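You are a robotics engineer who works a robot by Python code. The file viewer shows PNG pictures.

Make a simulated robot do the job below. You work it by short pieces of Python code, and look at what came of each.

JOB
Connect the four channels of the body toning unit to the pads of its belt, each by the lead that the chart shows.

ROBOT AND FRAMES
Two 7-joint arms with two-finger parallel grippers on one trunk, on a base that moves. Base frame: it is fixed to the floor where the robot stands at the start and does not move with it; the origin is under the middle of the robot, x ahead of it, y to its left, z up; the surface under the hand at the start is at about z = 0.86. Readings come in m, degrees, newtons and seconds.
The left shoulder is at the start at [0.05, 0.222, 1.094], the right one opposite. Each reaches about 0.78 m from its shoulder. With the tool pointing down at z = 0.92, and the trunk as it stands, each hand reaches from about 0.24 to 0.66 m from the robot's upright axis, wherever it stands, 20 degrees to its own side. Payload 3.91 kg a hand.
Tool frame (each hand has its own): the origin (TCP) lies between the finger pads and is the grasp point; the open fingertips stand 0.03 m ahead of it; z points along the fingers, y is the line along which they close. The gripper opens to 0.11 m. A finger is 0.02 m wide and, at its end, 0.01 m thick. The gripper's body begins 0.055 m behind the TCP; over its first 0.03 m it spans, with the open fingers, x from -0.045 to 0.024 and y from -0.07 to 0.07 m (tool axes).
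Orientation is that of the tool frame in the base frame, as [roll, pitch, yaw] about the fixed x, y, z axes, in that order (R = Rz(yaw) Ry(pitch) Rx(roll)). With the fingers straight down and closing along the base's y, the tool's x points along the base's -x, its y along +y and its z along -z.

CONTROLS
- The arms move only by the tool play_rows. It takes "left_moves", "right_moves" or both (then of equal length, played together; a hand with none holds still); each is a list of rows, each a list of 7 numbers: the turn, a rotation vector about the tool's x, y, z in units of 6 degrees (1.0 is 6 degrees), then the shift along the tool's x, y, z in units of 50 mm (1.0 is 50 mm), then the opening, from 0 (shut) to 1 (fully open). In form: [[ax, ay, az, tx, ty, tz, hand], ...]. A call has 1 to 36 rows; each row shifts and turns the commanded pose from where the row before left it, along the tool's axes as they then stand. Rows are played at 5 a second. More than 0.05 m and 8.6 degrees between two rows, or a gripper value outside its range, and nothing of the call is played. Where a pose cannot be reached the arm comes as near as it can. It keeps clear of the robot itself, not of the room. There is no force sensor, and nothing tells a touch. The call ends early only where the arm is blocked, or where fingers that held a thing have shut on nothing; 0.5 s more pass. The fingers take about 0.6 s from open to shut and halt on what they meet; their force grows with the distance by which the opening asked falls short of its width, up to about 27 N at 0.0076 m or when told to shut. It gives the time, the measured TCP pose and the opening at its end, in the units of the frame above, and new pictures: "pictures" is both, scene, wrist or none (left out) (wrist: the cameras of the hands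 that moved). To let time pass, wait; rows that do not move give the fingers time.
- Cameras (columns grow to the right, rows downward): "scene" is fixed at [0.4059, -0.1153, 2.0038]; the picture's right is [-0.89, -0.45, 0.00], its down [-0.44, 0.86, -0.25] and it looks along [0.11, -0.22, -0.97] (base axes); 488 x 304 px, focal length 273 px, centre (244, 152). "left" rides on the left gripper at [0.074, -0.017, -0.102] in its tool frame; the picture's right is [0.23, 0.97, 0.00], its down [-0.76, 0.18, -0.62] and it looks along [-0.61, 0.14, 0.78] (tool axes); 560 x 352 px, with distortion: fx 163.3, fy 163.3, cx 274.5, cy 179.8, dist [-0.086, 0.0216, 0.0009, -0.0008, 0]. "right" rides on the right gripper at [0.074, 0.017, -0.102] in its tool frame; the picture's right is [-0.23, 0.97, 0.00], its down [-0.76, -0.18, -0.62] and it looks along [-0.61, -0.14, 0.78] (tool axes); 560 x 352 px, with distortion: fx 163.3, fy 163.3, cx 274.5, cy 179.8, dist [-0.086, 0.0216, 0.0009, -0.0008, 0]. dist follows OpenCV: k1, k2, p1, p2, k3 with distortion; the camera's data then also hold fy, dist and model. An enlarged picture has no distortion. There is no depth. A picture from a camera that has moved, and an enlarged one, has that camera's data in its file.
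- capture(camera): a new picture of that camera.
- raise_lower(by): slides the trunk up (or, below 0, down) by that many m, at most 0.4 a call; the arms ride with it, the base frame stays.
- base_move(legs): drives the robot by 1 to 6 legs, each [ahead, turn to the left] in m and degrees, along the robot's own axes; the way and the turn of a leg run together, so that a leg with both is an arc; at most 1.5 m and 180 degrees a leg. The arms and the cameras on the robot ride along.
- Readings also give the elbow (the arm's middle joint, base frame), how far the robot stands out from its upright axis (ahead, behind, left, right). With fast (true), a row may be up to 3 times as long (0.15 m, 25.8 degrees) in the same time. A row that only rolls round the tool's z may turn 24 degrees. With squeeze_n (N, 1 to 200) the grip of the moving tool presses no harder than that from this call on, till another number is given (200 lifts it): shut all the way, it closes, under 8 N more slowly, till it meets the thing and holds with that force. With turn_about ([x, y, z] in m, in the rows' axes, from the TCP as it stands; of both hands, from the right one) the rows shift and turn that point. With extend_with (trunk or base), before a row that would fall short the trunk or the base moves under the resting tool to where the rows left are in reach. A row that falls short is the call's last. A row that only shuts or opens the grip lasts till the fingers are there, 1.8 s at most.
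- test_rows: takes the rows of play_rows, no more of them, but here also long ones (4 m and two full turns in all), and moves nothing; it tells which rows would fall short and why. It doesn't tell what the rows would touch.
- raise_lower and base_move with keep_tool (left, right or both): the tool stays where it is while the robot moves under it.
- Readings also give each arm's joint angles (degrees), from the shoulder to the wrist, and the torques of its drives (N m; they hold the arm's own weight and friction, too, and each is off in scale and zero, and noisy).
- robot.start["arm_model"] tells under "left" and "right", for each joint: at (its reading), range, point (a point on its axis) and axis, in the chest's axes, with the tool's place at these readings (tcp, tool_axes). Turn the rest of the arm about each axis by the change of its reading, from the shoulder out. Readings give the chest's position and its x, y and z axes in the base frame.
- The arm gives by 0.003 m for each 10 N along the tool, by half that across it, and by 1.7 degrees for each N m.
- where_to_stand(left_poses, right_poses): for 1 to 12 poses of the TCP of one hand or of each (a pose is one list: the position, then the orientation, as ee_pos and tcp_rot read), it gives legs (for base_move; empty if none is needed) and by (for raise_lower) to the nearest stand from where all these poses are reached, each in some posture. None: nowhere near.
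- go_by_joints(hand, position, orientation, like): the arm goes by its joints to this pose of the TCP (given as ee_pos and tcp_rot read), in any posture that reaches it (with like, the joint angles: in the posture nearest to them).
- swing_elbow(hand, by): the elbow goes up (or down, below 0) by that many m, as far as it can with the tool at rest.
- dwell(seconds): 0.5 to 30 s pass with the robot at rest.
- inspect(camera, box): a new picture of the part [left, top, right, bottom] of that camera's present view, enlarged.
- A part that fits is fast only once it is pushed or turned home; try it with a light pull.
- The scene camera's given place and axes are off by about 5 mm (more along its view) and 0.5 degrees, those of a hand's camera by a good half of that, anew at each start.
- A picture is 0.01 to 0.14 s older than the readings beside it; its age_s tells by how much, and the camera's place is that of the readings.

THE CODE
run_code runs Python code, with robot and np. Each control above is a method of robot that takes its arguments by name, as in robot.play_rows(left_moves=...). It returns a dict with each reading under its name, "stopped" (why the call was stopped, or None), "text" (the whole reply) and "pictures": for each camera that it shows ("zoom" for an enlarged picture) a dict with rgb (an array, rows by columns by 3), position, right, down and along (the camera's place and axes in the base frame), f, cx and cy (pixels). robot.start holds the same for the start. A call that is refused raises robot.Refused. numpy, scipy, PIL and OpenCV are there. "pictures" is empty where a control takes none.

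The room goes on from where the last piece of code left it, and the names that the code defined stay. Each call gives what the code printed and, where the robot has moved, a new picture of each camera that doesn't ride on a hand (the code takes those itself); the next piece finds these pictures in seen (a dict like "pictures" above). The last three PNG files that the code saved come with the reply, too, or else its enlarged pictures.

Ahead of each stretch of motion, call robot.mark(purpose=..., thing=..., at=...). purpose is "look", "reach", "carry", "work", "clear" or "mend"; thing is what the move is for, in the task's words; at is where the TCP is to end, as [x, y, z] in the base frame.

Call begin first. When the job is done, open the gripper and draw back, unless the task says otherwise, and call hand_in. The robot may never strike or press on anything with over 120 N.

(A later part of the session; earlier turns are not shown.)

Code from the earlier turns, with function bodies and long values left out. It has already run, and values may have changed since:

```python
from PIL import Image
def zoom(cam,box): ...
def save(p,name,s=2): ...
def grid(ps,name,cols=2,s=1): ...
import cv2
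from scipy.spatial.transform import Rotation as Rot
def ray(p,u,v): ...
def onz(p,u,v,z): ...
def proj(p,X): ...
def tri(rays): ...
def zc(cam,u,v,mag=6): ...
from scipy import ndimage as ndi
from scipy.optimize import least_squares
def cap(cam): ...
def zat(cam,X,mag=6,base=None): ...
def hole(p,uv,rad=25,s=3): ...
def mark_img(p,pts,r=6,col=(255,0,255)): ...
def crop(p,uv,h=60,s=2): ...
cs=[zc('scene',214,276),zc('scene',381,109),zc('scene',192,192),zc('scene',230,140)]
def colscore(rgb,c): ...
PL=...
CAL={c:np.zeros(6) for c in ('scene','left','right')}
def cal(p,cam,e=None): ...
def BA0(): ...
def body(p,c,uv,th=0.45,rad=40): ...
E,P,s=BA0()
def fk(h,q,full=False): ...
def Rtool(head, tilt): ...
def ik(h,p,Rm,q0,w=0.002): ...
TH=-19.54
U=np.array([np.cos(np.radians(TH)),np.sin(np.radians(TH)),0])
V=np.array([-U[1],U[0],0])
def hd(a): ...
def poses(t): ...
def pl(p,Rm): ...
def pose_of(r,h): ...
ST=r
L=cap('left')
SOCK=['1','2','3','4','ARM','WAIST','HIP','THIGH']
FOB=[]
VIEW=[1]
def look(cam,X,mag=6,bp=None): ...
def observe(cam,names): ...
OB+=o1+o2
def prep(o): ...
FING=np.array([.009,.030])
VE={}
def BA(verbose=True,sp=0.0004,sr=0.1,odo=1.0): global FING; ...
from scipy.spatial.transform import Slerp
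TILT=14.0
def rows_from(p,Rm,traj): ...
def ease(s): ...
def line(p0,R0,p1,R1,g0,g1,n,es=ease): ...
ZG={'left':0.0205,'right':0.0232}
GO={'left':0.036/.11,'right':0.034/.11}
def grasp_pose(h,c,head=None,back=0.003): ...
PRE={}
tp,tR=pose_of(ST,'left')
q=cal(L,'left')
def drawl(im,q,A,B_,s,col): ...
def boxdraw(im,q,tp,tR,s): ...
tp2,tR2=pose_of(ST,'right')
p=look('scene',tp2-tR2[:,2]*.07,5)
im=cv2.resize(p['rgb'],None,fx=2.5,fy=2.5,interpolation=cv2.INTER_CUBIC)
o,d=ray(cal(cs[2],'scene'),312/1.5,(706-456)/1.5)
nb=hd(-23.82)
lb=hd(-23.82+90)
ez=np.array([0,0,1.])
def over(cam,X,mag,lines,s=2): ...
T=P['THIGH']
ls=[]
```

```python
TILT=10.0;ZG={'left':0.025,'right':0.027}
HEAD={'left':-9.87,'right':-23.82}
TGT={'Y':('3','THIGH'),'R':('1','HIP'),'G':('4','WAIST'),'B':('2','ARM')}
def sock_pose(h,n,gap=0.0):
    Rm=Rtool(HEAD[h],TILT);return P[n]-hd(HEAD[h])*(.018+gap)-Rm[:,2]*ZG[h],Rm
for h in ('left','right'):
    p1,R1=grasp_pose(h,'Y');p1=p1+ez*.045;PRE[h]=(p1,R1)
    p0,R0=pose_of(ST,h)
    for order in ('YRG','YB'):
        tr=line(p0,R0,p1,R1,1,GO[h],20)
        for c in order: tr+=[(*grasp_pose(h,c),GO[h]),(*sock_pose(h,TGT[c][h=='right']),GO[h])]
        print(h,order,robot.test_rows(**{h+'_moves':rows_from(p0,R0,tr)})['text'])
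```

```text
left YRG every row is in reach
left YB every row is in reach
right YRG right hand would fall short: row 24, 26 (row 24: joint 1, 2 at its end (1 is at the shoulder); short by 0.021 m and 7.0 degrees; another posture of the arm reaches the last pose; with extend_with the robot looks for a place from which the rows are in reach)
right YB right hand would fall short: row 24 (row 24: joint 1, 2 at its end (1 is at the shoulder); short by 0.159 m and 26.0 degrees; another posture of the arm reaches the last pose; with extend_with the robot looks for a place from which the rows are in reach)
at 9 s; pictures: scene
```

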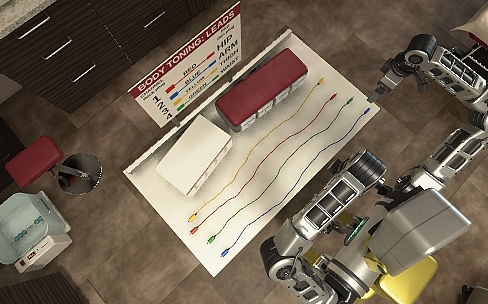

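```python
def chest(r): return np.array(r['chest position']),np.array(r['chest axes']).T
B,Rz=chest(ST)
q0=np.array(ST['right_joint angles'],float)
p1,R1=grasp_pose('right','Y');pv=p1+ez*.15-U*.05
q1,e=ik('right',Rz.T@(pv-B),Rz.T@R1,np.array([100,55,-85,65,85,-100,105.]));print(pv,q1,e)
for s_ in np.linspace(0,1,11):
    p,Rm,pts=fk('right',q0+(q1-q0)*s_,True);p=B+Rz@p
    print(round(s_,1),np.array([p@U,p@V,p[2]]),(Rz@Rm)[:,2],B+Rz@pts[3])
```

```text
[ 0.3316 -0.7919  1.039 ] [ 104.9298   54.6029  -87.6194   63.6811   81.0799 -108.8398   99.7952] 2.7174908080078734e-05
0.0 [ 0.4154 -0.6025  1.166 ] [ 0.0002 -0.0002 -1.    ] [-0.0831 -0.6746  1.2676]
0.1 [ 0.4012 -0.6614  1.1502] [ 0.0709  0.0451 -0.9965] [-0.1145 -0.6878  1.2357]
0.2 [ 0.3912 -0.7047  1.1195] [ 0.1233  0.1014 -0.9872] [-0.1324 -0.7     1.1984]
0.3 [ 0.3907 -0.7304  1.0799] [ 0.1546  0.1629 -0.9744] [-0.1359 -0.7111  1.1602]
0.4 [ 0.4018 -0.7388  1.039 ] [ 0.1622  0.22   -0.9619] [-0.1253 -0.7207  1.1254]
0.5 [ 0.4235 -0.7322  1.0037] [ 0.1454  0.2604 -0.9545] [-0.1025 -0.7284  1.098 ]
0.6 [ 0.4528 -0.715   0.9795] [ 0.1078  0.2708 -0.9566] [-0.0704 -0.7334  1.0814]
0.7 [ 0.4861 -0.6922  0.9697] [ 0.0577  0.2386 -0.9694] [-0.0328 -0.7347  1.0774]
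0.8 [ 0.5199 -0.6688  0.9759] [ 0.0067  0.1552 -0.9879] [ 0.006  -0.7315  1.0869]
0.9 [ 0.5512 -0.649   0.9988] [-0.034   0.0186 -0.9993] [ 0.042  -0.7232  1.1091]
1.0 [ 0.5773 -0.6354  1.039 ] [-0.0581 -0.1637 -0.9848] [ 0.0712 -0.7092  1.1422]
at 9 s; pictures: none, as the robot has not moved
```

```python
robot.mark(purpose='reach',thing='yellow lead, thin plug',at=[float(x) for x in PRE['right'][0]])
r=robot.go_by_joints(hand='right',position=[float(x) for x in pv],orientation=pl(pv,R1)[3:],like=[float(x) for x in q1]);ST=r
print(r['text'])
h='right';p0,R0=pose_of(ST,h)
for order in ('YRG','YB'):
    tr=line(p0,R0,*PRE[h],1,GO[h],20)
    for c in order: tr+=[(*grasp_pose(h,c),GO[h]),(*sock_pose(h,TGT[c][1]),GO[h])]
    print(h,order,robot.test_rows(right_moves=rows_from(p0,R0,tr))['text'])
VIEW[0]+=1
o2,t2=observe('right',['THIGH','Bn','Gn','Rn','Yn']);grid(t2,'a.png',cols=8);save(cap('right'),'b.png',1.5)
```

```text
clock: 13.3
left_ee_pos: [0.2305, -0.3242, 1.2386]
left_tcp_rot: [-179.9, 0.0, 164.0]
left_finger_gap: 0.1098
left_joint angles: [130.9, 2.9, -69.4, 77.9, -50.4, 115.3, -87.9]
left_joint torques: [8.94, 3.51, 3.99, -2.71, -0.05, -0.01, -0.04]
left_elbow: [0.2966, -0.0789, 1.2917]
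right_ee_pos: [0.3318, -0.7923, 1.0388]
right_tcp_rot: [179.9, 10.0, 70.1]
right_finger_gap: 0.1101
right_joint angles: [105.2, 54.8, -88.3, 64.6, 81.6, -108.7, 100.7]
right_joint torques: [11.72, -1.09, 4.65, 0.0, -0.31, 0.11, -0.01]
right_elbow: [0.0711, -0.7118, 1.1406]
trunk travel left (down, up): [-0.336, 0.147]
robot x, y, heading: [-0.0232, -0.2138, -15.7]
stands out: [0.575, 0.293, 0.293, 0.513]
chest position: [-0.0266, -0.2096, 1.0923]
chest axes: [[0.9608, -0.2771, 0.0], [0.2771, 0.9608, 0.0], [0.0, 0.0, 1.0]]
right YRG every row is in reach
right YB every row is in reach
right Bn [-3.7  2.5]
right Gn [-3.8  2.5]
right Rn [-4.1  2.7]
right Yn [-4.   2.6]
at 13 s; pictures: scene, a.png, b.png
```

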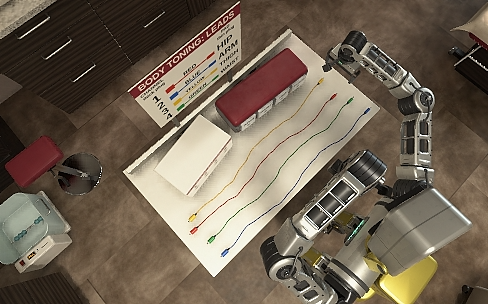

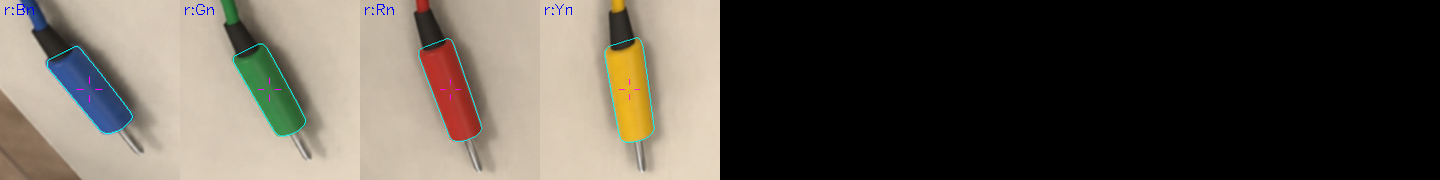

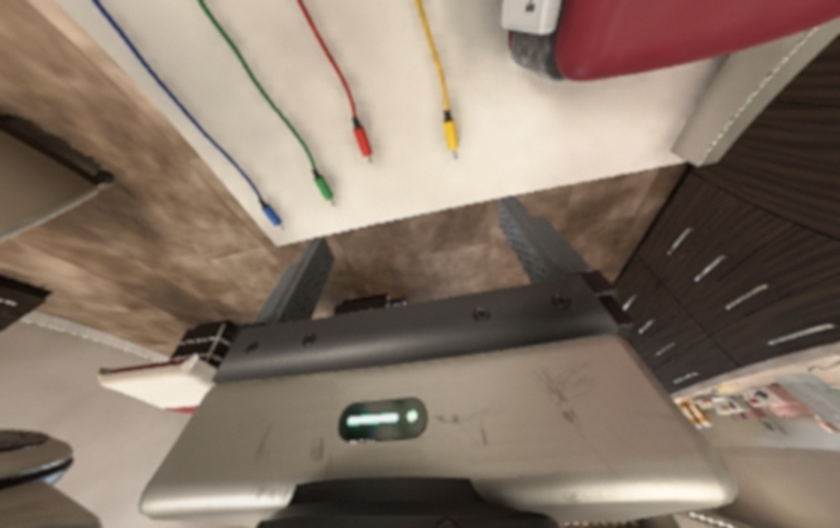

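```python
OB+=o2;BA(verbose=['Yk','Yn','cR','3','THIGH'])
CMD={h:pose_of(ST,h) for h in ('left','right')};CMD['right']=(pv.copy(),R1.copy());GRIP={'left':1.0,'right':1.0}
def play(**tr):
    global ST
    kw={k:tr.pop(k) for k in list(tr) if k not in ('left','right')}
    r=robot.play_rows(**{h+'_moves':rows_from(*CMD[h],t) for h,t in tr.items()},**kw);ST=r;VIEW[0]+=1
    if r['stopped']: print('STOPPED',r['text'])
    for h,t in tr.items():
        CMD[h]=(t[-1][0].copy(),t[-1][1].copy());GRIP[h]=t[-1][2];p,Rm=pose_of(r,h)
        print(h,'t',r['clock'],p,'err mm',np.round((p-CMD[h][0])*1e3,1),'deg',np.round(np.degrees(Rot.from_matrix(CMD[h][1].T@Rm).as_rotvec()),2),'gap',r[h+'_finger_gap'],'q',r[h+'_joint angles'],'tq',r[h+'_joint torques'])
    return r
def fl(p): return [round(float(x),4) for x in p]
tr={}
for h in ('left','right'):
    p1,R1=grasp_pose(h,'Y');PRE[h]=(p1+ez*.045,R1);tr[h]=line(*CMD[h],*PRE[h],1,GO[h],20)
robot.mark(purpose='reach',thing='yellow lead, both plugs',at=fl(PRE['left'][0]))
r=play(**tr)
grid([cap('left'),cap('right')],'b.png',s=1.3)
```

```text
cost 13.9 n 82 odo [-0.5993  0.8342  0.0766] finger [ 9.1925 30.1756] [0.221  0.9088] view rms 0.07805453174852814 0.030841206948367297
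big []
scene [-1.57  0.56 19.05] [-0.39 -0.08  0.53] sd [2.88 3.1  2.14] [0.18 0.17 0.17]
left [-2.17 -3.61 -2.44] [-0.05 -0.06 -0.09] sd [0.45 0.75 0.94] [0.14 0.12 0.1 ]
right [ 0.94  2.51 -2.5 ] [0.16 0.07 0.09] sd [0.4  0.73 0.89] [0.14 0.1  0.11]
3 [ 0.6116 -0.2676  0.9077] [1.5 1.1 1.6]
THIGH [ 0.4551 -0.7228  0.9073] [0.8 0.8 1.6]
Yk [ 0.6    -0.033   0.8671] [2.  1.6 1.6]
Yn [ 0.3729 -0.8142  0.8648] [0.7 0.9 1.5]
cR [ 0.0876 -0.8122  0.8584] [1.3 1.6 1.8]
('1', '4') 0.1856 -10.01
('ARM', 'THIGH') 0.2752 -23.95
left t 17.8 [ 0.5969 -0.0407  0.9371] err mm [-0.7 -0.8  0.4] deg [ 0.01 -0.    0.06] gap 0.0352 q [107.8, 40.3, -116.3, 68.2, -81.3, 85.4, -68.9] tq [13.99, -1.82, 5.1, -1.43, -0.21, 0.07, -0.01]
right t 17.8 [ 0.3745 -0.8061  0.9358] err mm [-1.   0.8 -0.6] deg [ 0.09 -0.2  -0.04] gap 0.0344 q [92.8, 48.0, -89.0, 52.7, 79.5, -95.0, 97.3] tq [14.03, 0.49, 4.04, -0.07, -0.23, -0.02, -0.05]
at 18 s; pictures: scene, b.png
```

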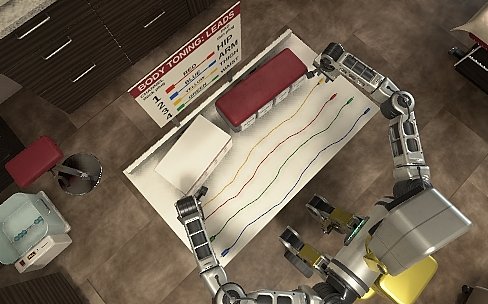

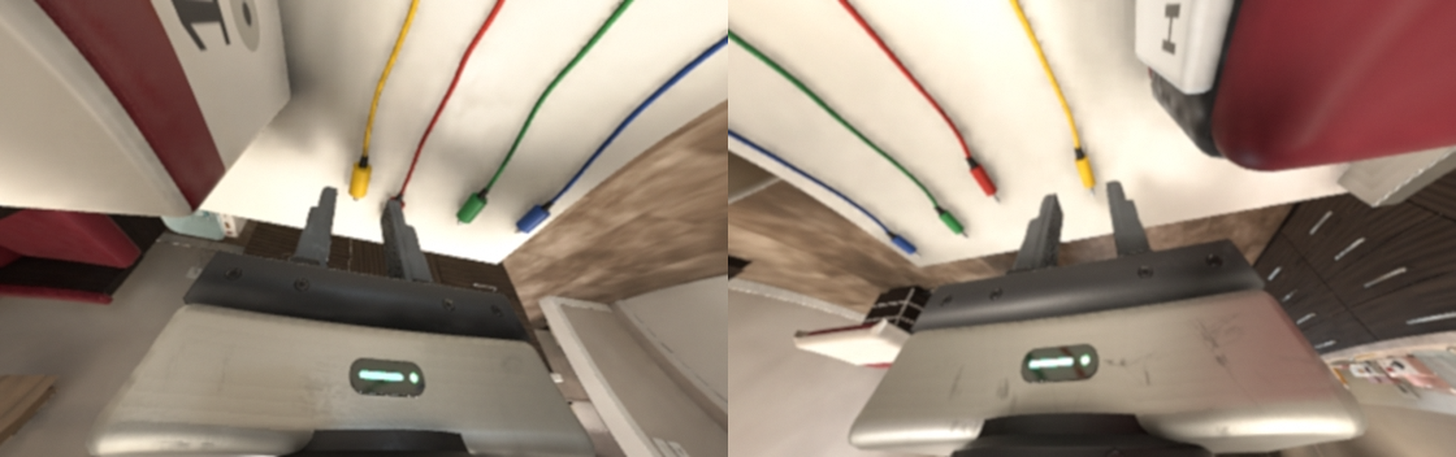

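```python
o1,t1=observe('left',['Yk','Gk','Bk']);o2,t2=observe('right',['Bn','Gn','Rn','Yn']);grid(t1+t2,'a.png',cols=8)
fz={}
for h in ('left','right'):
    tp,tR=pose_of(ST,h);fz[h]=look(h,tp+tR@[0.004,0,.028],5)
    im=cv2.resize(fz[h]['rgb'],None,fx=2,fy=2,interpolation=cv2.INTER_CUBIC);g=ST[h+'_finger_gap']
    for sy in (-1,1):
        for sx in (1,-1):
            uv=proj(cal(fz[h],h),tp+tR@[sx*FING[0],sy*g/2,FING[1]])*2;print(h,sy,sx,uv);cv2.circle(im,tuple(int(x) for x in uv),2,(255,0,255),-1)
    Image.fromarray(im).save('b.png' if h=='left' else 'c.png')
```

```text
left Yk [-0.3  1.6]
left Gk [-1.3  1.7]
left Bk [-2.   1.6]
right Bn [ 1.9 -0.2]
right Gn [1.6 0.3]
right Rn [1.3 1. ]
right Yn [0.8 1.1]
left -1 1 [385.2274 258.3835]
left -1 -1 [352.5772 422.9345]
left 1 1 [749.7623 335.0709]
left 1 -1 [693.0527 489.3229]
right -1 1 [369.0004 334.8278]
right -1 -1 [424.3626 495.4398]
right 1 1 [730.5761 256.551 ]
right 1 -1 [761.7544 427.7063]
at 18 s; pictures: a.png, b.png, c.png
```

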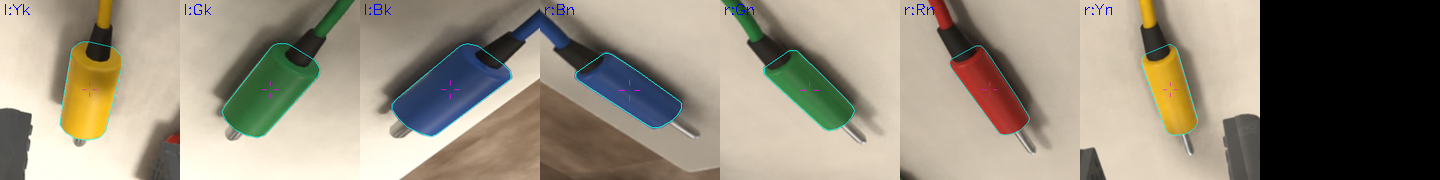

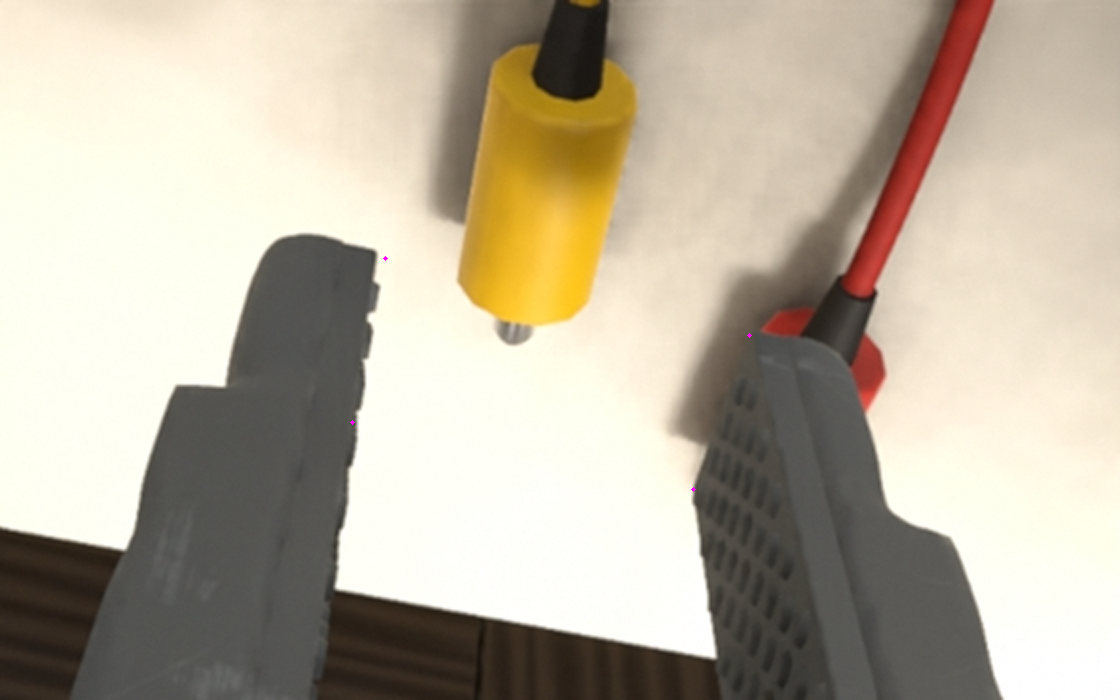

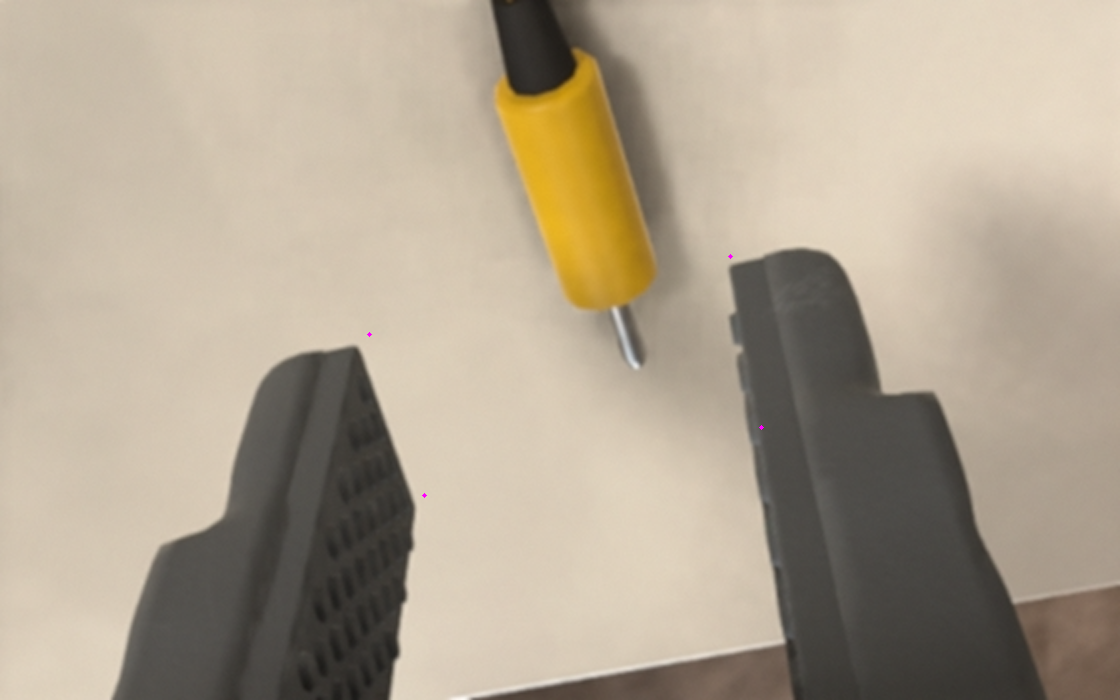

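```python
for o in FOB: o['gap']=0.1112
for h,sy,sx,uv in [('left',-1,1,(378,251)),('left',1,1,(759,332)),('left',1,-1,(694,489)),('right',-1,1,(359,345)),('right',-1,-1,(415,509)),('right',1,1,(729,265))]:
    FOB.append(dict(cam=h,p=fz[h],uv=np.array(uv)/2,sy=sy,sx=sx,gap=ST[h+'_finger_gap']+.0012,pose=pose_of(ST,h),sig=1.2))
ANG=np.linspace(0,2*np.pi,48,endpoint=False);DIRS=np.c_[np.cos(ANG),np.sin(ANG)]
def projm(q,X):
    Y=X-q['position'];z=Y@q['along'];return np.c_[q['cx']+q['f']*(Y@q['right'])/z,q['cy']+q['f']*(Y@q['down'])/z]
def ring(C,ax,r):
    a1=np.cross(ax,ez);a1/=np.linalg.norm(a1);a2=np.cross(ax,a1);return C+r*(np.outer(np.cos(ANG),a1)+np.outer(np.sin(ANG),a2))
def cyl(C,ax,r,l): return np.r_[ring(C+ax*l/2,ax,r),ring(C-ax*l/2,ax,r)]
def hull_fine(p,c,uv,rad=30):
    _,h,o=body(p,c,uv,rad=rad);sc=ndi.gaussian_filter(colscore(p['rgb'],c),.5)
    hi=np.median(sc[o]);lo=np.median(sc[ndi.binary_dilation(o,iterations=6)&~ndi.binary_dilation(o,iterations=3)])
    up=cv2.resize(np.where(ndi.binary_dilation(o,iterations=3),sc,lo),None,fx=4,fy=4,interpolation=cv2.INTER_LINEAR)>(hi+lo)/2
    return (cv2.convexHull(np.argwhere(up)[:,::-1].astype(np.int32))[:,0,:]+.5)/4
def hull_samples(h,n=80):
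    h2=np.r_[h,h[:1]];s=np.r_[0,np.cumsum(np.linalg.norm(np.diff(h2,axis=0),axis=1))];t=np.linspace(0,s[-1],n,endpoint=False)
    return np.c_[np.interp(t,s,h2[:,0]),np.interp(t,s,h2[:,1])]
from scipy.spatial import ConvexHull
def sdist(pts,model):
    eq=ConvexHull(model).equations;return (pts@eq[:,:2].T+eq[:,2]).max(1)
def fit_lying(o):
    q=cal(o['p'],o['cam']);n=o['n'];pts=hull_samples(hull_fine(o['p'],n[0],o['uv']));z=P[n][2];X=onz(q,*o['uv'],z)
    def f(x): return sdist(pts,projm(q,cyl(np.array([x[0],x[1],z]),hd(x[2]*1000),x[3],x[4])))
    s=least_squares(f,[X[0],X[1],(TH+90)/1000,.008 if n[1]=='k' else .0055,.03],x_scale=.001,diff_step=1e-5,loss='soft_l1')
    x=s.x;o['uv']=proj(q,[x[0],x[1],z]);o['head']=x[2]*1000;o['sig']=1.2
    return np.r_[x*1000,np.sqrt((s.fun**2).mean())]
OB+=o1+o2
for it in range(2):
    for o in OB:
        if o['n'] in PL:
            x=fit_lying(o)
            if it and o['view']>=2: print(o['cam'],o['view'],o['n'],np.round(x,2))
    if not it: BA(verbose=list(PL)+['3','THIGH','cL'],sp=.0006)
```

```text
cost 28.3 n 95 odo [-0.6468  0.3116  0.0308] finger [ 9.4878 30.025 ] [0.119  0.9034] view rms 0.26457036034697073 0.034031044175862536
big [('right', None, None, 0.9), ('right', None, None, 1.3), ('right', None, None, 0.9), ('right', None, None, 1.3)]
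scene [-1.5   1.17 16.01] [-0.36 -0.1   0.54] sd [2.76 3.05 1.63] [0.18 0.17 0.14]
left [-2.25 -3.16 -3.94] [-0.06 -0.   -0.13] sd [0.31 0.66 0.83] [0.12 0.1  0.08]
right [ 1.45  1.39 -4.28] [-0.05  0.04  0.06] sd [0.27 0.65 0.84] [0.12 0.09 0.08]
3 [ 0.6123 -0.2662  0.9083] [0.7 0.7 1.4]
Bk [0.4248 0.0285 0.8673] [0.8 0.9 1.2]
Bn [ 0.1362 -0.7734  0.8649] [0.7 0.7 1.2]
Gk [0.4942 0.0092 0.8674] [0.8 0.9 1.2]
Gn [ 0.221  -0.7851  0.8649] [0.6 0.6 1.2]
Rk [0.5719 0.0092 0.8673] [1.  1.  1.2]
Rn [ 0.294  -0.7704  0.865 ] [0.6 0.6 1.2]
THIGH [ 0.4558 -0.7225  0.908 ] [0.6 0.6 1.3]
Yk [ 0.6006 -0.031   0.8673] [0.7 0.8 1.2]
Yn [ 0.3736 -0.8146  0.8649] [0.5 0.6 1.2]
cL [0.4214 0.1256 0.8586] [1.1 1.2 1.5]
('1', '4') 0.1859 -9.96
('ARM', 'THIGH') 0.2759 -23.9
right 2 Bn [ 135.1  -773.27   70.36    5.96   26.57    0.35]
right 2 Gn [ 220.01 -785.06   71.04    5.83   26.86    0.36]
right 2 Rn [ 293.03 -770.25   70.35    5.84   27.22    0.33]
right 2 Yn [ 372.94 -814.45   73.93    5.88   27.09    0.39]
left 3 Yk [600.6  -30.23  74.2    8.29  27.4    0.6 ]
left 3 Gk [494.02  10.21  71.05   8.32  27.32   0.49]
left 3 Bk [424.47  29.57  70.06   8.47  27.31   0.47]
right 3 Bn [ 137.22 -774.07   70.57    5.95   26.6     0.47]
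right 3 Gn [ 221.38 -786.07   71.13    5.93   26.45    0.52]
right 3 Rn [ 294.01 -771.62   70.22    5.95   26.85    0.62]
right 3 Yn [ 373.5  -815.9    73.82    5.88   26.86    0.76]
at 18 s; pictures: none, as the robot has not moved
```

```python
def sync(*hs):
    for h in hs: CMD[h]=pose_of(ST,h)
def local_grasp(h,c,back=0.002,tilt=None):
    n=c+('k' if h=='left' else 'n');o=[o for o in OB if o['n']==n and o['cam']==h][-1]
    x=fit_lying(o);head=x[2] if h=='left' else x[2]-180
    Rm=Rtool(head,TILT if tilt is None else tilt);X=np.array([x[0]/1e3,x[1]/1e3,P[n][2]]);print(n,np.round(x,2))
    return X-hd(head)*back-Rm[:,2]*ZG[h],Rm
sync('left','right');G={h:local_grasp(h,'Y') for h in ('left','right')}
robot.mark(purpose='reach',thing='yellow lead, both plugs',at=fl(G['left'][0]))
r=play(**{h:line(*CMD[h],*G[h],GRIP[h],GRIP[h]-.006/.11,5) for h in G})
def handzoom(mag=5):
    out={}
    for h in ('left','right'):
        tp,tR=pose_of(ST,h);out[h]=look(h,tp+tR@[-0.004,0,.026],mag)
    return out
hz=handzoom();grid([hz['left'],hz['right'],cap('left'),cap('right')],'a.png',s=1.3)
```

```text
Yk [600.6  -30.23  74.2    8.29  27.4    0.6 ]
Yn [ 373.5  -815.9    73.82    5.88   26.86    0.76]
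left t 19.4 [ 0.6003 -0.0345  0.8917] err mm [ 1.4  1.8 -0.3] deg [ 0.13 -0.1   0.19] gap 0.0289 q [104.0, 39.8, -119.2, 67.2, -81.2, 80.0, -65.4] tq [14.16, -0.64, 4.78, -1.44, -0.2, 0.06, -0.06]
right t 19.4 [ 0.3757 -0.8114  0.8919] err mm [ 0.3 -1.9  0.4] deg [-0.08 -0.    0.12] gap 0.0283 q [89.1, 47.9, -91.6, 51.7, 81.0, -88.5, 94.4] tq [14.23, 1.43, 4.3, -0.11, -0.23, 0.0, -0.06]
at 19 s; pictures: scene, a.png
```

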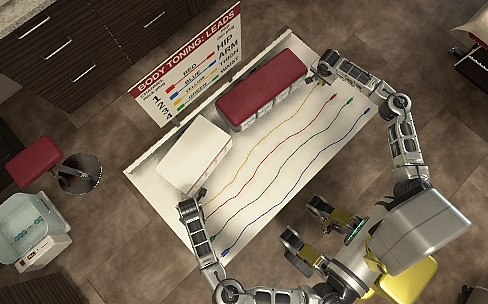

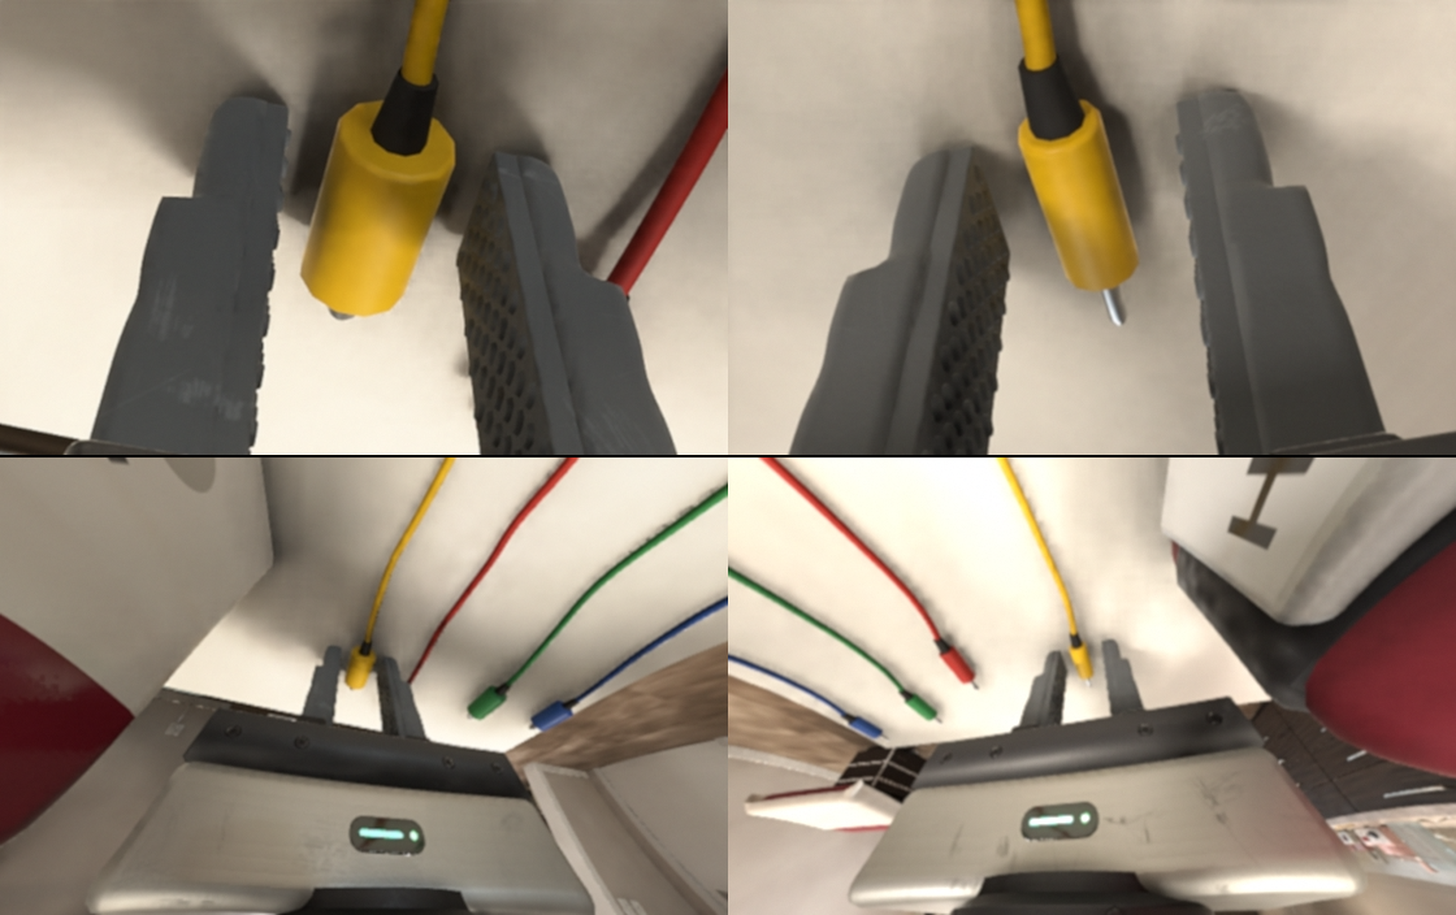

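```python
o1,t1=observe('left',['Yk','Gk','Bk']);o2,t2=observe('right',['Bn','Gn','Rn','Yn']);grid(t1+t2,'a.png',cols=8)
for o in o1+o2: print(o['n'],np.round(fit_lying(o),2))
OB+=o1+o2
BA(verbose=['Yk','Yn','3','THIGH','cL'],sp=.0005)
for h,n in (('left','Yk'),('right','Yn')):
    tp,tR=pose_of(ST,h);o=[o for o in OB if o['n']==n and o['cam']==h][-1];x=fit_lying(o)
    print(h,np.round(x,2),tR.T@(np.r_[x[:2]/1e3,P[n][2]]-tp)*1e3)
for v in VE: print(v,np.round(VE[v][:3]*1e3,2),np.round(np.degrees(VE[v][3:]),2))
```

```text
left Yk [ 0.  -0.3]
left Gk [-0.9 -0.5]
left Bk [-1.3 -0.6]
right Bn [ 0.8 -0.8]
right Gn [ 0.9 -0.9]
right Rn [ 0.7 -0.8]
right Yn [ 0.6 -0.6]
Yk [600.77 -30.14  74.28   8.27  26.96   1.07]
Gk [496.05   8.97  70.88   8.29  26.68   0.55]
Bk [427.45  27.92  70.43   8.47  26.73   0.6 ]
Bn [ 138.91 -773.72   71.09    5.94   26.38    0.63]
Gn [ 223.04 -785.63   71.34    5.94   26.26    0.66]
Rn [ 295.21 -771.28   70.24    6.03   26.52    0.84]
Yn [ 374.1  -815.43   73.77    5.97   26.4     1.26]
cost 34.7 n 102 odo [-0.4173  0.1726  0.0132] finger [ 9.514  29.8617] [0.1179 0.8995] view rms 0.2636308383579452 0.04083067792567367
big [('right', None, None, 0.9), ('right', None, None, 1.3), ('right', None, None, 1.0), ('right', None, None, 1.4)]
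scene [-1.55  1.12 14.84] [-0.35 -0.11  0.54] sd [2.74 3.04 1.46] [0.18 0.17 0.14]
left [-2.33 -3.09 -4.43] [-0.08  0.03 -0.12] sd [0.3  0.66 0.79] [0.12 0.09 0.08]
right [ 1.44  1.41 -4.6 ] [-0.09  0.04  0.06] sd [0.27 0.65 0.79] [0.12 0.08 0.08]
3 [ 0.6126 -0.2658  0.9081] [0.6 0.5 1.3]
THIGH [ 0.4561 -0.7227  0.9078] [0.6 0.5 1.2]
Yk [ 0.6007 -0.0302  0.8671] [0.5 0.6 1.1]
Yn [ 0.3737 -0.8151  0.8647] [0.4 0.5 1.1]
cL [0.4213 0.1264 0.8583] [1.  1.1 1.4]
('1', '4') 0.1861 -9.94
('ARM', 'THIGH') 0.2762 -23.89
left [600.79 -29.8   74.3    8.32  27.12   1.07] [-0.2618  0.863  25.0412]
right [ 373.96 -815.66   73.78    6.     26.52    1.26] [ 0.2162 -0.5229 27.5598]
('left', 0) [ 0.12  0.04 -0.18] [ 0.   -0.01 -0.03]
('left', 1) [ 0.19 -0.02 -0.19] [-0.01  0.04  0.05]
('right', 0) [-0.09  0.05  0.14] [-0.    0.01  0.03]
('right', 1) [-0.38 -0.09 -0.18] [ 0.04 -0.02 -0.03]
('scene', 0) [-0.02  0.02  0.05] [-0.02 -0.01  0.02]
('right', 2) [0.54 0.06 0.35] [-0.03  0.09  0.1 ]
('left', 3) [-0.06 -0.23  0.38] [ 0.03 -0.04 -0.05]
('right', 3) [-0.08 -0.48 -0.32] [ 0.05 -0.03 -0.04]
('left', 4) [-0.02 -0.13 -0.71] [-0.    0.06  0.05]
('right', 4) [-0.31 -0.12 -0.4 ] [ 0.   -0.05 -0.06]
at 19 s; pictures: a.png
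```

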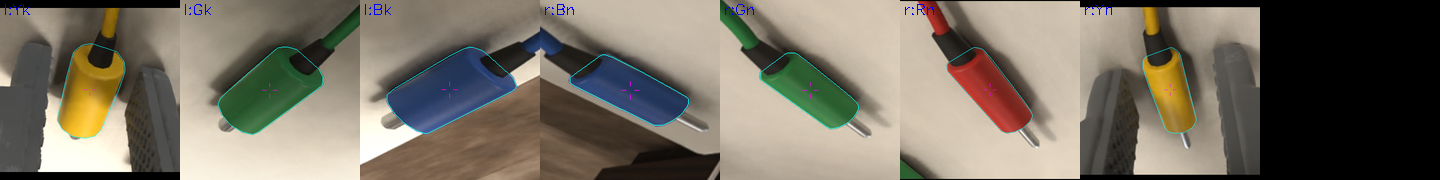

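```python
CMD['left']=(CMD['left'][0]+np.array([.7,.8,-.4])/1e3,CMD['left'][1]);CMD['right']=(CMD['right'][0]+np.array([1.,-.8,.6])/1e3,CMD['right'][1])
tr={'left':[(G['left'][0],CMD['left'][1],.024/.11),(G['left'][0],CMD['left'][1],0)],'right':[(G['right'][0],CMD['right'][1],.02/.11),(G['right'][0],CMD['right'][1],0)]}
r=play(**tr)
hz=handzoom();grid([hz['left'],hz['right']],'a.png',s=1.3)
RAD={'left':.0083,'right':.00595};LEN={'left':.0271,'right':.0266}
def intool(q,tp,tR):
    q=dict(q);q['position']=tR.T@(q['position']-tp)
    for k in ('right','down','along'): q[k]=tR.T@q[k]
    return q
def axis_t(pitch,yaw):
    a,b_=np.radians([pitch,yaw]);return np.array([-np.cos(a)*np.cos(b_),np.sin(b_),np.sin(a)*np.cos(b_)])
def fit_held(h,c,p,tilt=None):
    q=intool(cal(p,h),*pose_of(ST,h));C0=np.array([-.002,0,ZG[h]]);pts=hull_samples(hull_fine(p,c,proj(q,C0)))
    def f(x): return sdist(pts,projm(q,cyl(x[:3]/1e3,axis_t(x[3],x[4]),RAD[h],LEN[h])))
    s=least_squares(f,np.r_[C0*1e3,TILT,0.01],loss='soft_l1');print(h,np.round(s.x,2),np.sqrt((s.fun**2).mean()))
    return s.x
for h in hz: fit_held(h,'Y',hz[h])
```

```text
left t 20.1 [ 0.5967 -0.0363  0.8923] err mm [-2.2  0.   0.3] deg [ 0.13 -0.1   0.19] gap 0.0155 q [104.2, 40.0, -119.2, 67.9, -81.3, 80.1, -65.0] tq [14.27, -0.98, 4.95, -1.88, -0.17, 0.09, -0.01]
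right t 20.1 [ 0.374  -0.8108  0.8915] err mm [-1.4 -1.3 -0. ] deg [-0.08  0.1   0.12] gap 0.0103 q [89.1, 48.3, -91.6, 52.2, 81.0, -88.4, 94.4] tq [13.13, 1.18, 3.97, -0.4, -0.19, -0.06, -0.07]
left [-0.74  0.93 27.1   9.66  6.53] 3.752449402790947
right [-2.07 -0.1  29.5  12.42 -6.3 ] 4.107283704050588
at 20 s; pictures: scene, a.png
```

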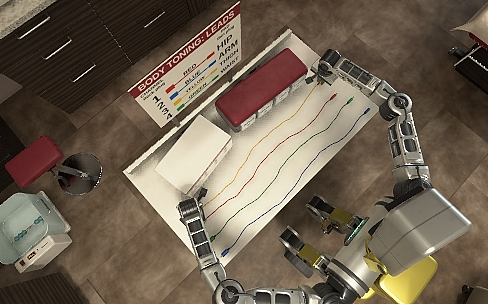

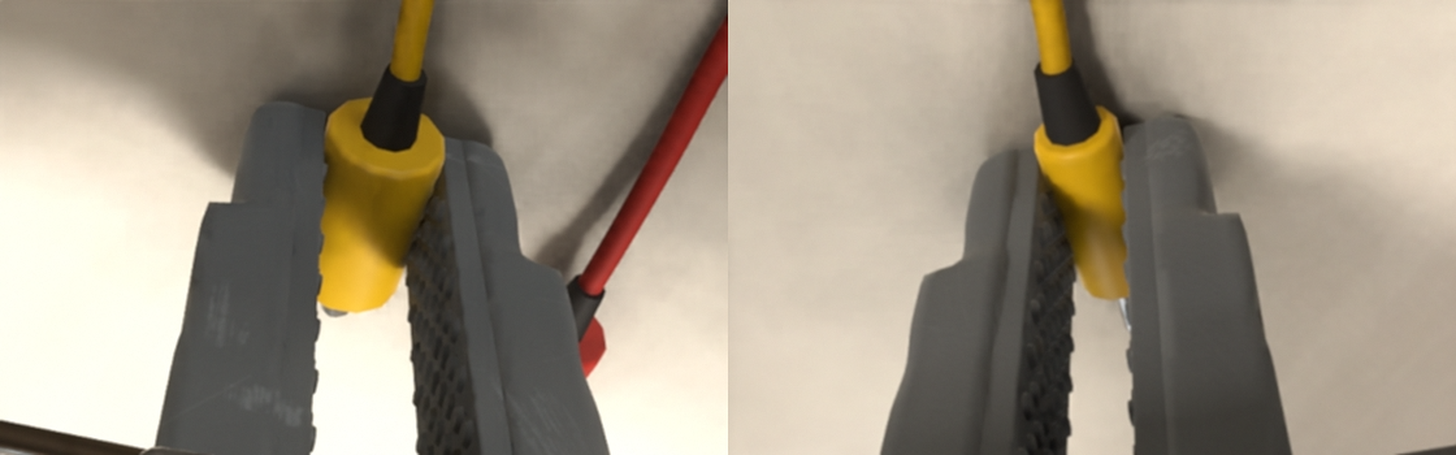

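```python
HZ0=dict(hz)
HEAD={'left':-9.94,'right':-23.89}
for h,n in (('left','Yk'),('right','Yn')):
    o=[o for o in OB if o['n']==n and o['cam']==h][-1]
    q=cal(o['p'],h,CAL[h]+VE[(h,o['view'])]);Rc=np.array([q['right'],q['down'],q['along']]);Xc=Rc@(P[n]-q['position'])
    qt=intool(cal(hz[h],h),*pose_of(ST,h));print(h,(qt['position']+np.array([qt['right'],qt['down'],qt['along']]).T@Xc)*1e3, qt['position']*1e3)
def bez(Ps,s):
    Ps=[np.array(p,float) for p in Ps]
    while len(Ps)>1: Ps=[a+(b_-a)*s for a,b_ in zip(Ps[:-1],Ps[1:])]
    return Ps[0]
def curve(Ps,R0,R1,g0,g1,n,r0=0.08,r1=0.92):
    sl=Slerp([0,1],Rot.from_matrix([R0,R1]));out=[]
    for k in range(1,n+1):
        t=k/n;s=0.35*t+0.65*ease(t);u=np.clip((t-r0)/(r1-r0),0,1);u=min(1,.5*u+.5*ease(u))
        out.append((bez(Ps,s),sl(u).as_matrix(),g0+(g1-g0)*t))
    return out
def carry(h,n,N=20,gap=0.035):
    p0,R0=CMD[h];p1,R1=sock_pose(h,n,gap)
    return curve([p0,p0+ez*.085-U*.01,p1-hd(HEAD[h])*.05+ez*.015,p1],R0,R1,0,0,N)
tr={'left':carry('left','3'),'right':carry('right','THIGH')}
for h in tr:
    print(np.array([[p@U,p@V,p[2],np.degrees(np.arctan2(-Rm[1,0],-Rm[0,0]))] for p,Rm,g in tr[h]])[:10].round(3).tolist())
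print(robot.test_rows(**{h+'_moves':rows_from(*CMD[h],t) for h,t in tr.items()})['text'])
robot.mark(purpose='carry',thing='yellow lead to channel 3 and THIGH pad',at=fl(tr['left'][-1][0]))
r=play(**tr)
hz=handzoom(4);grid([hz['left'],hz['right'],cap('left'),cap('right')],'a.png',s=1.3)
```

```text
left [ 0.9508 -1.0759 24.5531] [  79.8578  -21.8373 -103.915 ]
right [-2.3418  0.2328 28.1903] [  74.3601   19.6398 -105.4924]
[[0.576, 0.166, 0.897, 74.196], [0.575, 0.164, 0.905, 73.124], [0.574, 0.161, 0.913, 69.862], [0.573, 0.154, 0.921, 65.856], [0.572, 0.145, 0.929, 61.21], [0.571, 0.131, 0.936, 56.033], [0.57, 0.115, 0.942, 50.429], [0.57, 0.096, 0.946, 44.506], [0.57, 0.075, 0.949, 38.37], [0.571, 0.052, 0.95, 32.128]]
[[0.624, -0.637, 0.897, -106.182], [0.623, -0.636, 0.904, -105.134], [0.621, -0.635, 0.912, -101.944], [0.618, -0.631, 0.921, -98.025], [0.615, -0.626, 0.929, -93.481], [0.612, -0.62, 0.936, -88.417], [0.608, -0.611, 0.942, -82.936], [0.604, -0.602, 0.946, -77.143], [0.6, -0.591, 0.949, -71.142], [0.597, -0.579, 0.95, -65.036]]
every row is in reach
left t 25.0 [ 0.5562 -0.2551  0.9324] err mm [ 0.   0.8 -0.3] deg [-0.14  0.1  -0.24] gap 0.0155 q [103.3, 21.0, -107.6, 70.8, -82.2, 76.6, -125.3] tq [15.32, 0.68, 5.3, -1.45, -0.19, -0.08, 0.0]
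right t 25.0 [ 0.4031 -0.6991  0.935 ] err mm [-0.2  0.3  0.6] deg [-0.16 -0.    0.21] gap 0.0103 q [92.8, 52.8, -88.9, 77.3, 85.7, -85.1, 32.6] tq [12.8, 0.88, 5.57, -0.34, -0.1, 0.18, -0.1]
at 25 s; pictures: scene, a.png
```

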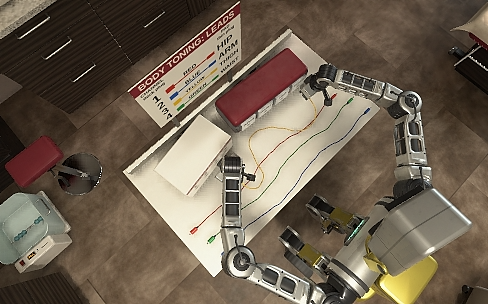

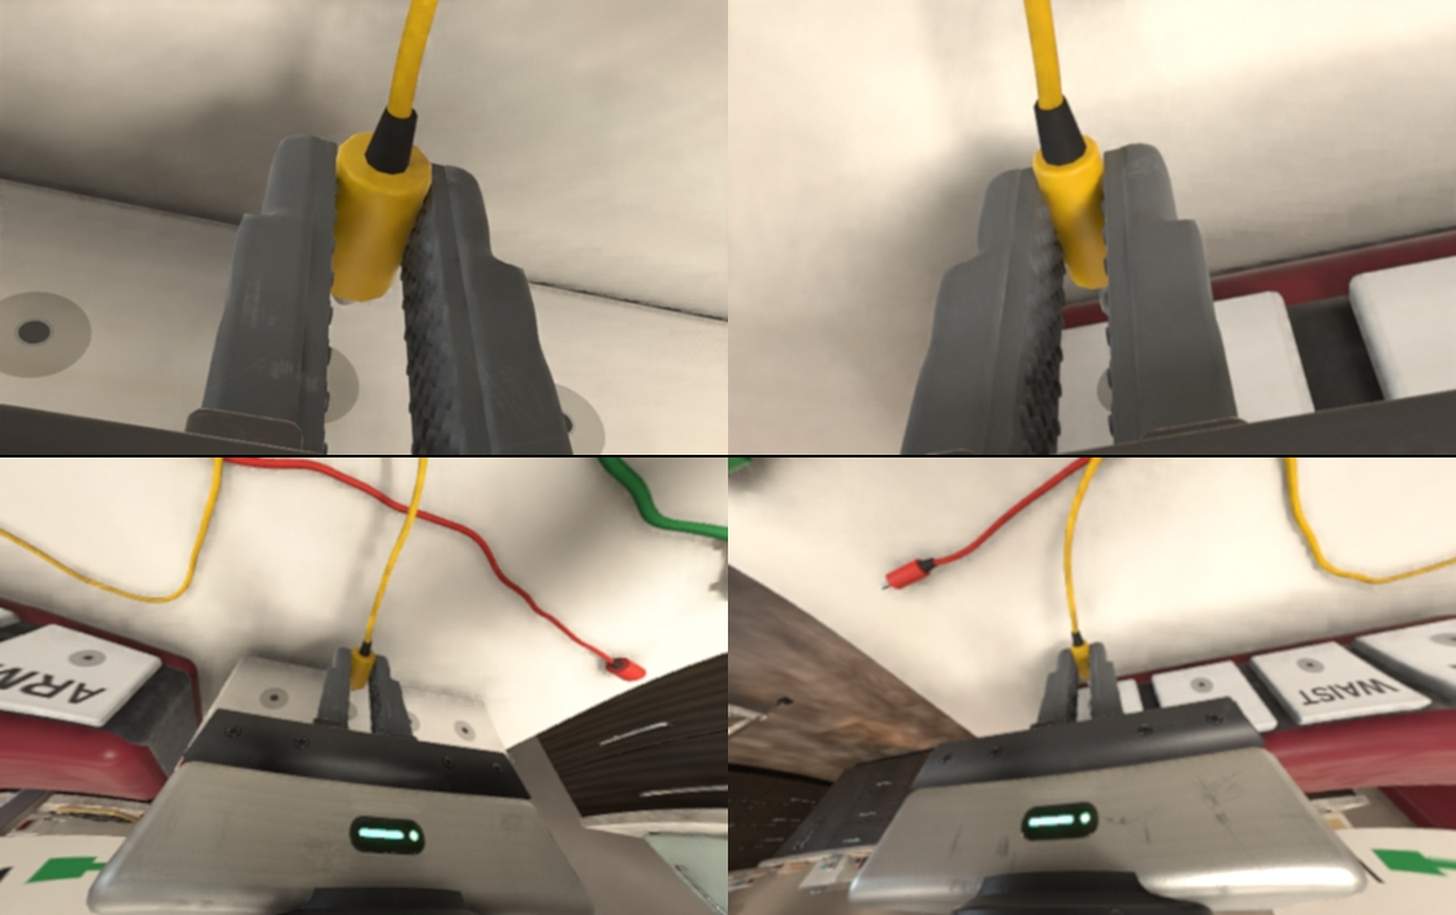

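```python
o1,t1=observe('left',['4','1','ARM']);o2,t2=observe('right',['HIP','WAIST','ARM'])
o1b,_=observe('left',['4']);o2b,_=observe('right',['HIP'])
grid(t1+t2,'a.png',cols=8)
OB+=o1+o2;BA(verbose=SOCK+['Yk','Yn'],sp=.0006)
for v in VE:
    if v[1]>=4: print(v,np.round(VE[v][:3]*1e3,2),np.round(np.degrees(VE[v][3:]),2))
for h,n in (('left','Yk'),('right','Yn')):
    o=[o for o in OB if o['n']==n and o['cam']==h][-1];q=cal(o['p'],h,CAL[h]+VE[(h,o['view'])]);pts=hull_samples(hull_fine(o['p'],'Y',o['uv']))
    s=least_squares(lambda x:sdist(pts,projm(q,cyl(np.r_[x[:2]/1e3,P[n][2]],hd(x[2]),x[3]/1e3,x[4]/1e3))),np.r_[P[n][:2]*1e3,74,7,27],loss='soft_l1')
    RAD[h],LEN[h]=s.x[3:]/1e3;print(h,s.x,'camera above plug',q['position'][2]-P[n][2])
def fit_held(h,c,p,st=None,zp=None,zs=0.5,ps=1.0):
    st=st or ST;q=intool(cal(p,h),*pose_of(st,h));zp=zp or ZG[h]*1e3;C0=np.array([-.001,0,ZG[h]]);pts=hull_samples(hull_fine(p,c,proj(q,C0)),200);g=st[h+'_finger_gap'];keep=[]
    for u,v in pts:
        o,d=ray(q,u,v);a=o+d*(.0095-o[0])/d[0];b_=o+d*(ZG[h]-.003-o[2])/d[2]
        keep.append((a[2]>.031 or a[1]*np.sign(o[1])<g/2-.001) and abs(b_[1])<g/2-.001)
    pts=pts[keep]
    def f(x): return np.r_[sdist(pts,projm(q,cyl(x[:3]/1e3,axis_t(x[3],x[4]),RAD[h],LEN[h])))/3,(x[2]-zp)/zs,(x[3]-TILT)/ps,x[4]/.5,x[1]/.5]
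    s=least_squares(f,np.r_[C0*1e3+.01,TILT,0.01]);print(h,'held',np.round(s.x,2),'rms px',round(3*np.sqrt((s.fun[:-4]**2).mean()),2),len(pts))
    return s.x
hz=handzoom(5);HELD={}
for h in hz: fit_held(h,'Y',hz[h],zs=10,ps=.1);HELD[h]=fit_held(h,'Y',hz[h])
PIN={'left':(.003,.011),'right':(.0015,.014)}
def show_held(h,p,x,s=2,sock=None):
    q=intool(cal(p,h),*pose_of(ST,h));im=cv2.resize(p['rgb'],None,fx=s,fy=s,interpolation=cv2.INTER_CUBIC);C=x[:3]/1e3;ax=axis_t(x[3],x[4])
    rs=[ring(C+ax*LEN[h]/2,ax,RAD[h]),ring(C-ax*LEN[h]/2,ax,RAD[h]),ring(C+ax*(LEN[h]/2+PIN[h][1]),ax,PIN[h][0])]
    for R_ in rs: cv2.polylines(im,[np.round((projm(q,R_)*s-.5)*8).astype(np.int32)],True,(255,0,255),1,cv2.LINE_AA,3)
    if sock is not None:
        for rr in (PIN[h][0],RING[h]): cv2.polylines(im,[np.round((projm(q,ring(sock,axis_t(TILT,0),rr))*s-.5)*8).astype(np.int32)],True,(0,200,255),1,cv2.LINE_AA,3)
    return {'rgb':im}
RING={'left':.0125,'right':.01}
def sock_in_tool(h,n,p): 
    q=cal(p,h,CAL[h]+VE[(h,VIEW[0])]);Xc=np.array([q['right'],q['down'],q['along']])@(P[n]-q['position']);qt=intool(cal(p,h),*pose_of(ST,h))
    return qt['position']+np.array([qt['right'],qt['down'],qt['along']]).T@Xc
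for h,n,fn in (('left','3','b.png'),('right','THIGH','c.png')):
    St=sock_in_tool(h,n,hz[h]);x=HELD[h];ax=axis_t(x[3],x[4]);d=St-(x[:3]/1e3+ax*LEN[h]/2);a0=axis_t(TILT,0)
    print(h,'ahead,left,up',np.round(np.array([d@a0,d[1],d@np.cross(a0,[0,1,0])])*1e3,2));save(show_held(h,hz[h],x,sock=St),fn,1)
```

```text
left 4 [ 0.1 -0.5]
left 1 [-0.3 -0.2]
left ARM [ 0.1 -0.6]
right HIP [-0.4  0.9]
right WAIST [-0.3  1.2]
left 4 [ 0.1 -0.5]
right HIP [-0.4  0.9]
cost 34.8 n 107 odo [-0.4465  0.0984  0.0385] finger [ 9.5128 29.8936] [0.117  0.8919] view rms 0.31144810473638573 0.0374561119297461
big [('right', None, None, 0.9), ('right', None, None, 1.3), ('right', None, None, 1.0), ('right', None, None, 1.5)]
scene [-1.55  1.16 14.66] [-0.35 -0.12  0.52] sd [2.73 3.04 1.5 ] [0.18 0.17 0.14]
left [-2.32 -3.08 -4.42] [-0.08  0.03 -0.16] sd [0.3  0.65 0.77] [0.11 0.09 0.07]
right [ 1.46  1.33 -4.5 ] [-0.1   0.05  0.01] sd [0.26 0.64 0.77] [0.11 0.08 0.07]
1 [ 0.6342 -0.1437  0.908 ] [0.6 0.5 1.1]
2 [ 0.6234 -0.2048  0.908 ] [0.6 0.5 1.1]
3 [ 0.6127 -0.2659  0.908 ] [0.5 0.4 1.1]
4 [ 0.602 -0.327  0.908] [0.5 0.4 1.1]
ARM [ 0.5679 -0.4703  0.9078] [0.5 0.4 1. ]
HIP [ 0.4934 -0.6387  0.9078] [0.5 0.4 1. ]
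THIGH [ 0.4561 -0.7229  0.9078] [0.5 0.5 1. ]
WAIST [ 0.5307 -0.5546  0.9078] [0.5 0.4 1. ]
Yk [ 0.6007 -0.0302  0.867 ] [0.5 0.6 1. ]
Yn [ 0.3738 -0.8152  0.8647] [0.4 0.5 1. ]
('1', '4') 0.1861 -9.96
('ARM', 'THIGH') 0.2762 -23.88
('left', 4) [-0.03 -0.18 -0.89] [-0.    0.05  0.05]
('right', 4) [-0.31 -0.1  -0.45] [ 0.   -0.03 -0.06]
('left', 6) [-0.04  0.22 -0.1 ] [-0.01 -0.   -0.05]
('right', 6) [ 0.16 -0.51 -0.04] [ 0.03  0.01 -0.07]
left [600.666  -30.0941  74.3263   8.3557  27.248 ] camera above plug 0.11298876854200801
right [ 373.7311 -815.2467   73.8267   -6.0015   26.5511] camera above plug 0.11855963565220318
left held [-1.03  0.03 25.03 10.    0.03] rms px 1.04 58
left held [-1.04  0.02 25.04  9.82  0.02] rms px 1.04 58
right held [-0.82  0.01 26.18 10.   -0.03] rms px 1.18 36
right held [-1.18 -0.11 26.9   9.62 -0.04] rms px 1.18 36
left ahead,left,up [38.46 -1.2  -0.15]
right ahead,left,up [39.38 -0.43 -0.53]
at 25 s; pictures: a.png, b.png, c.png
```

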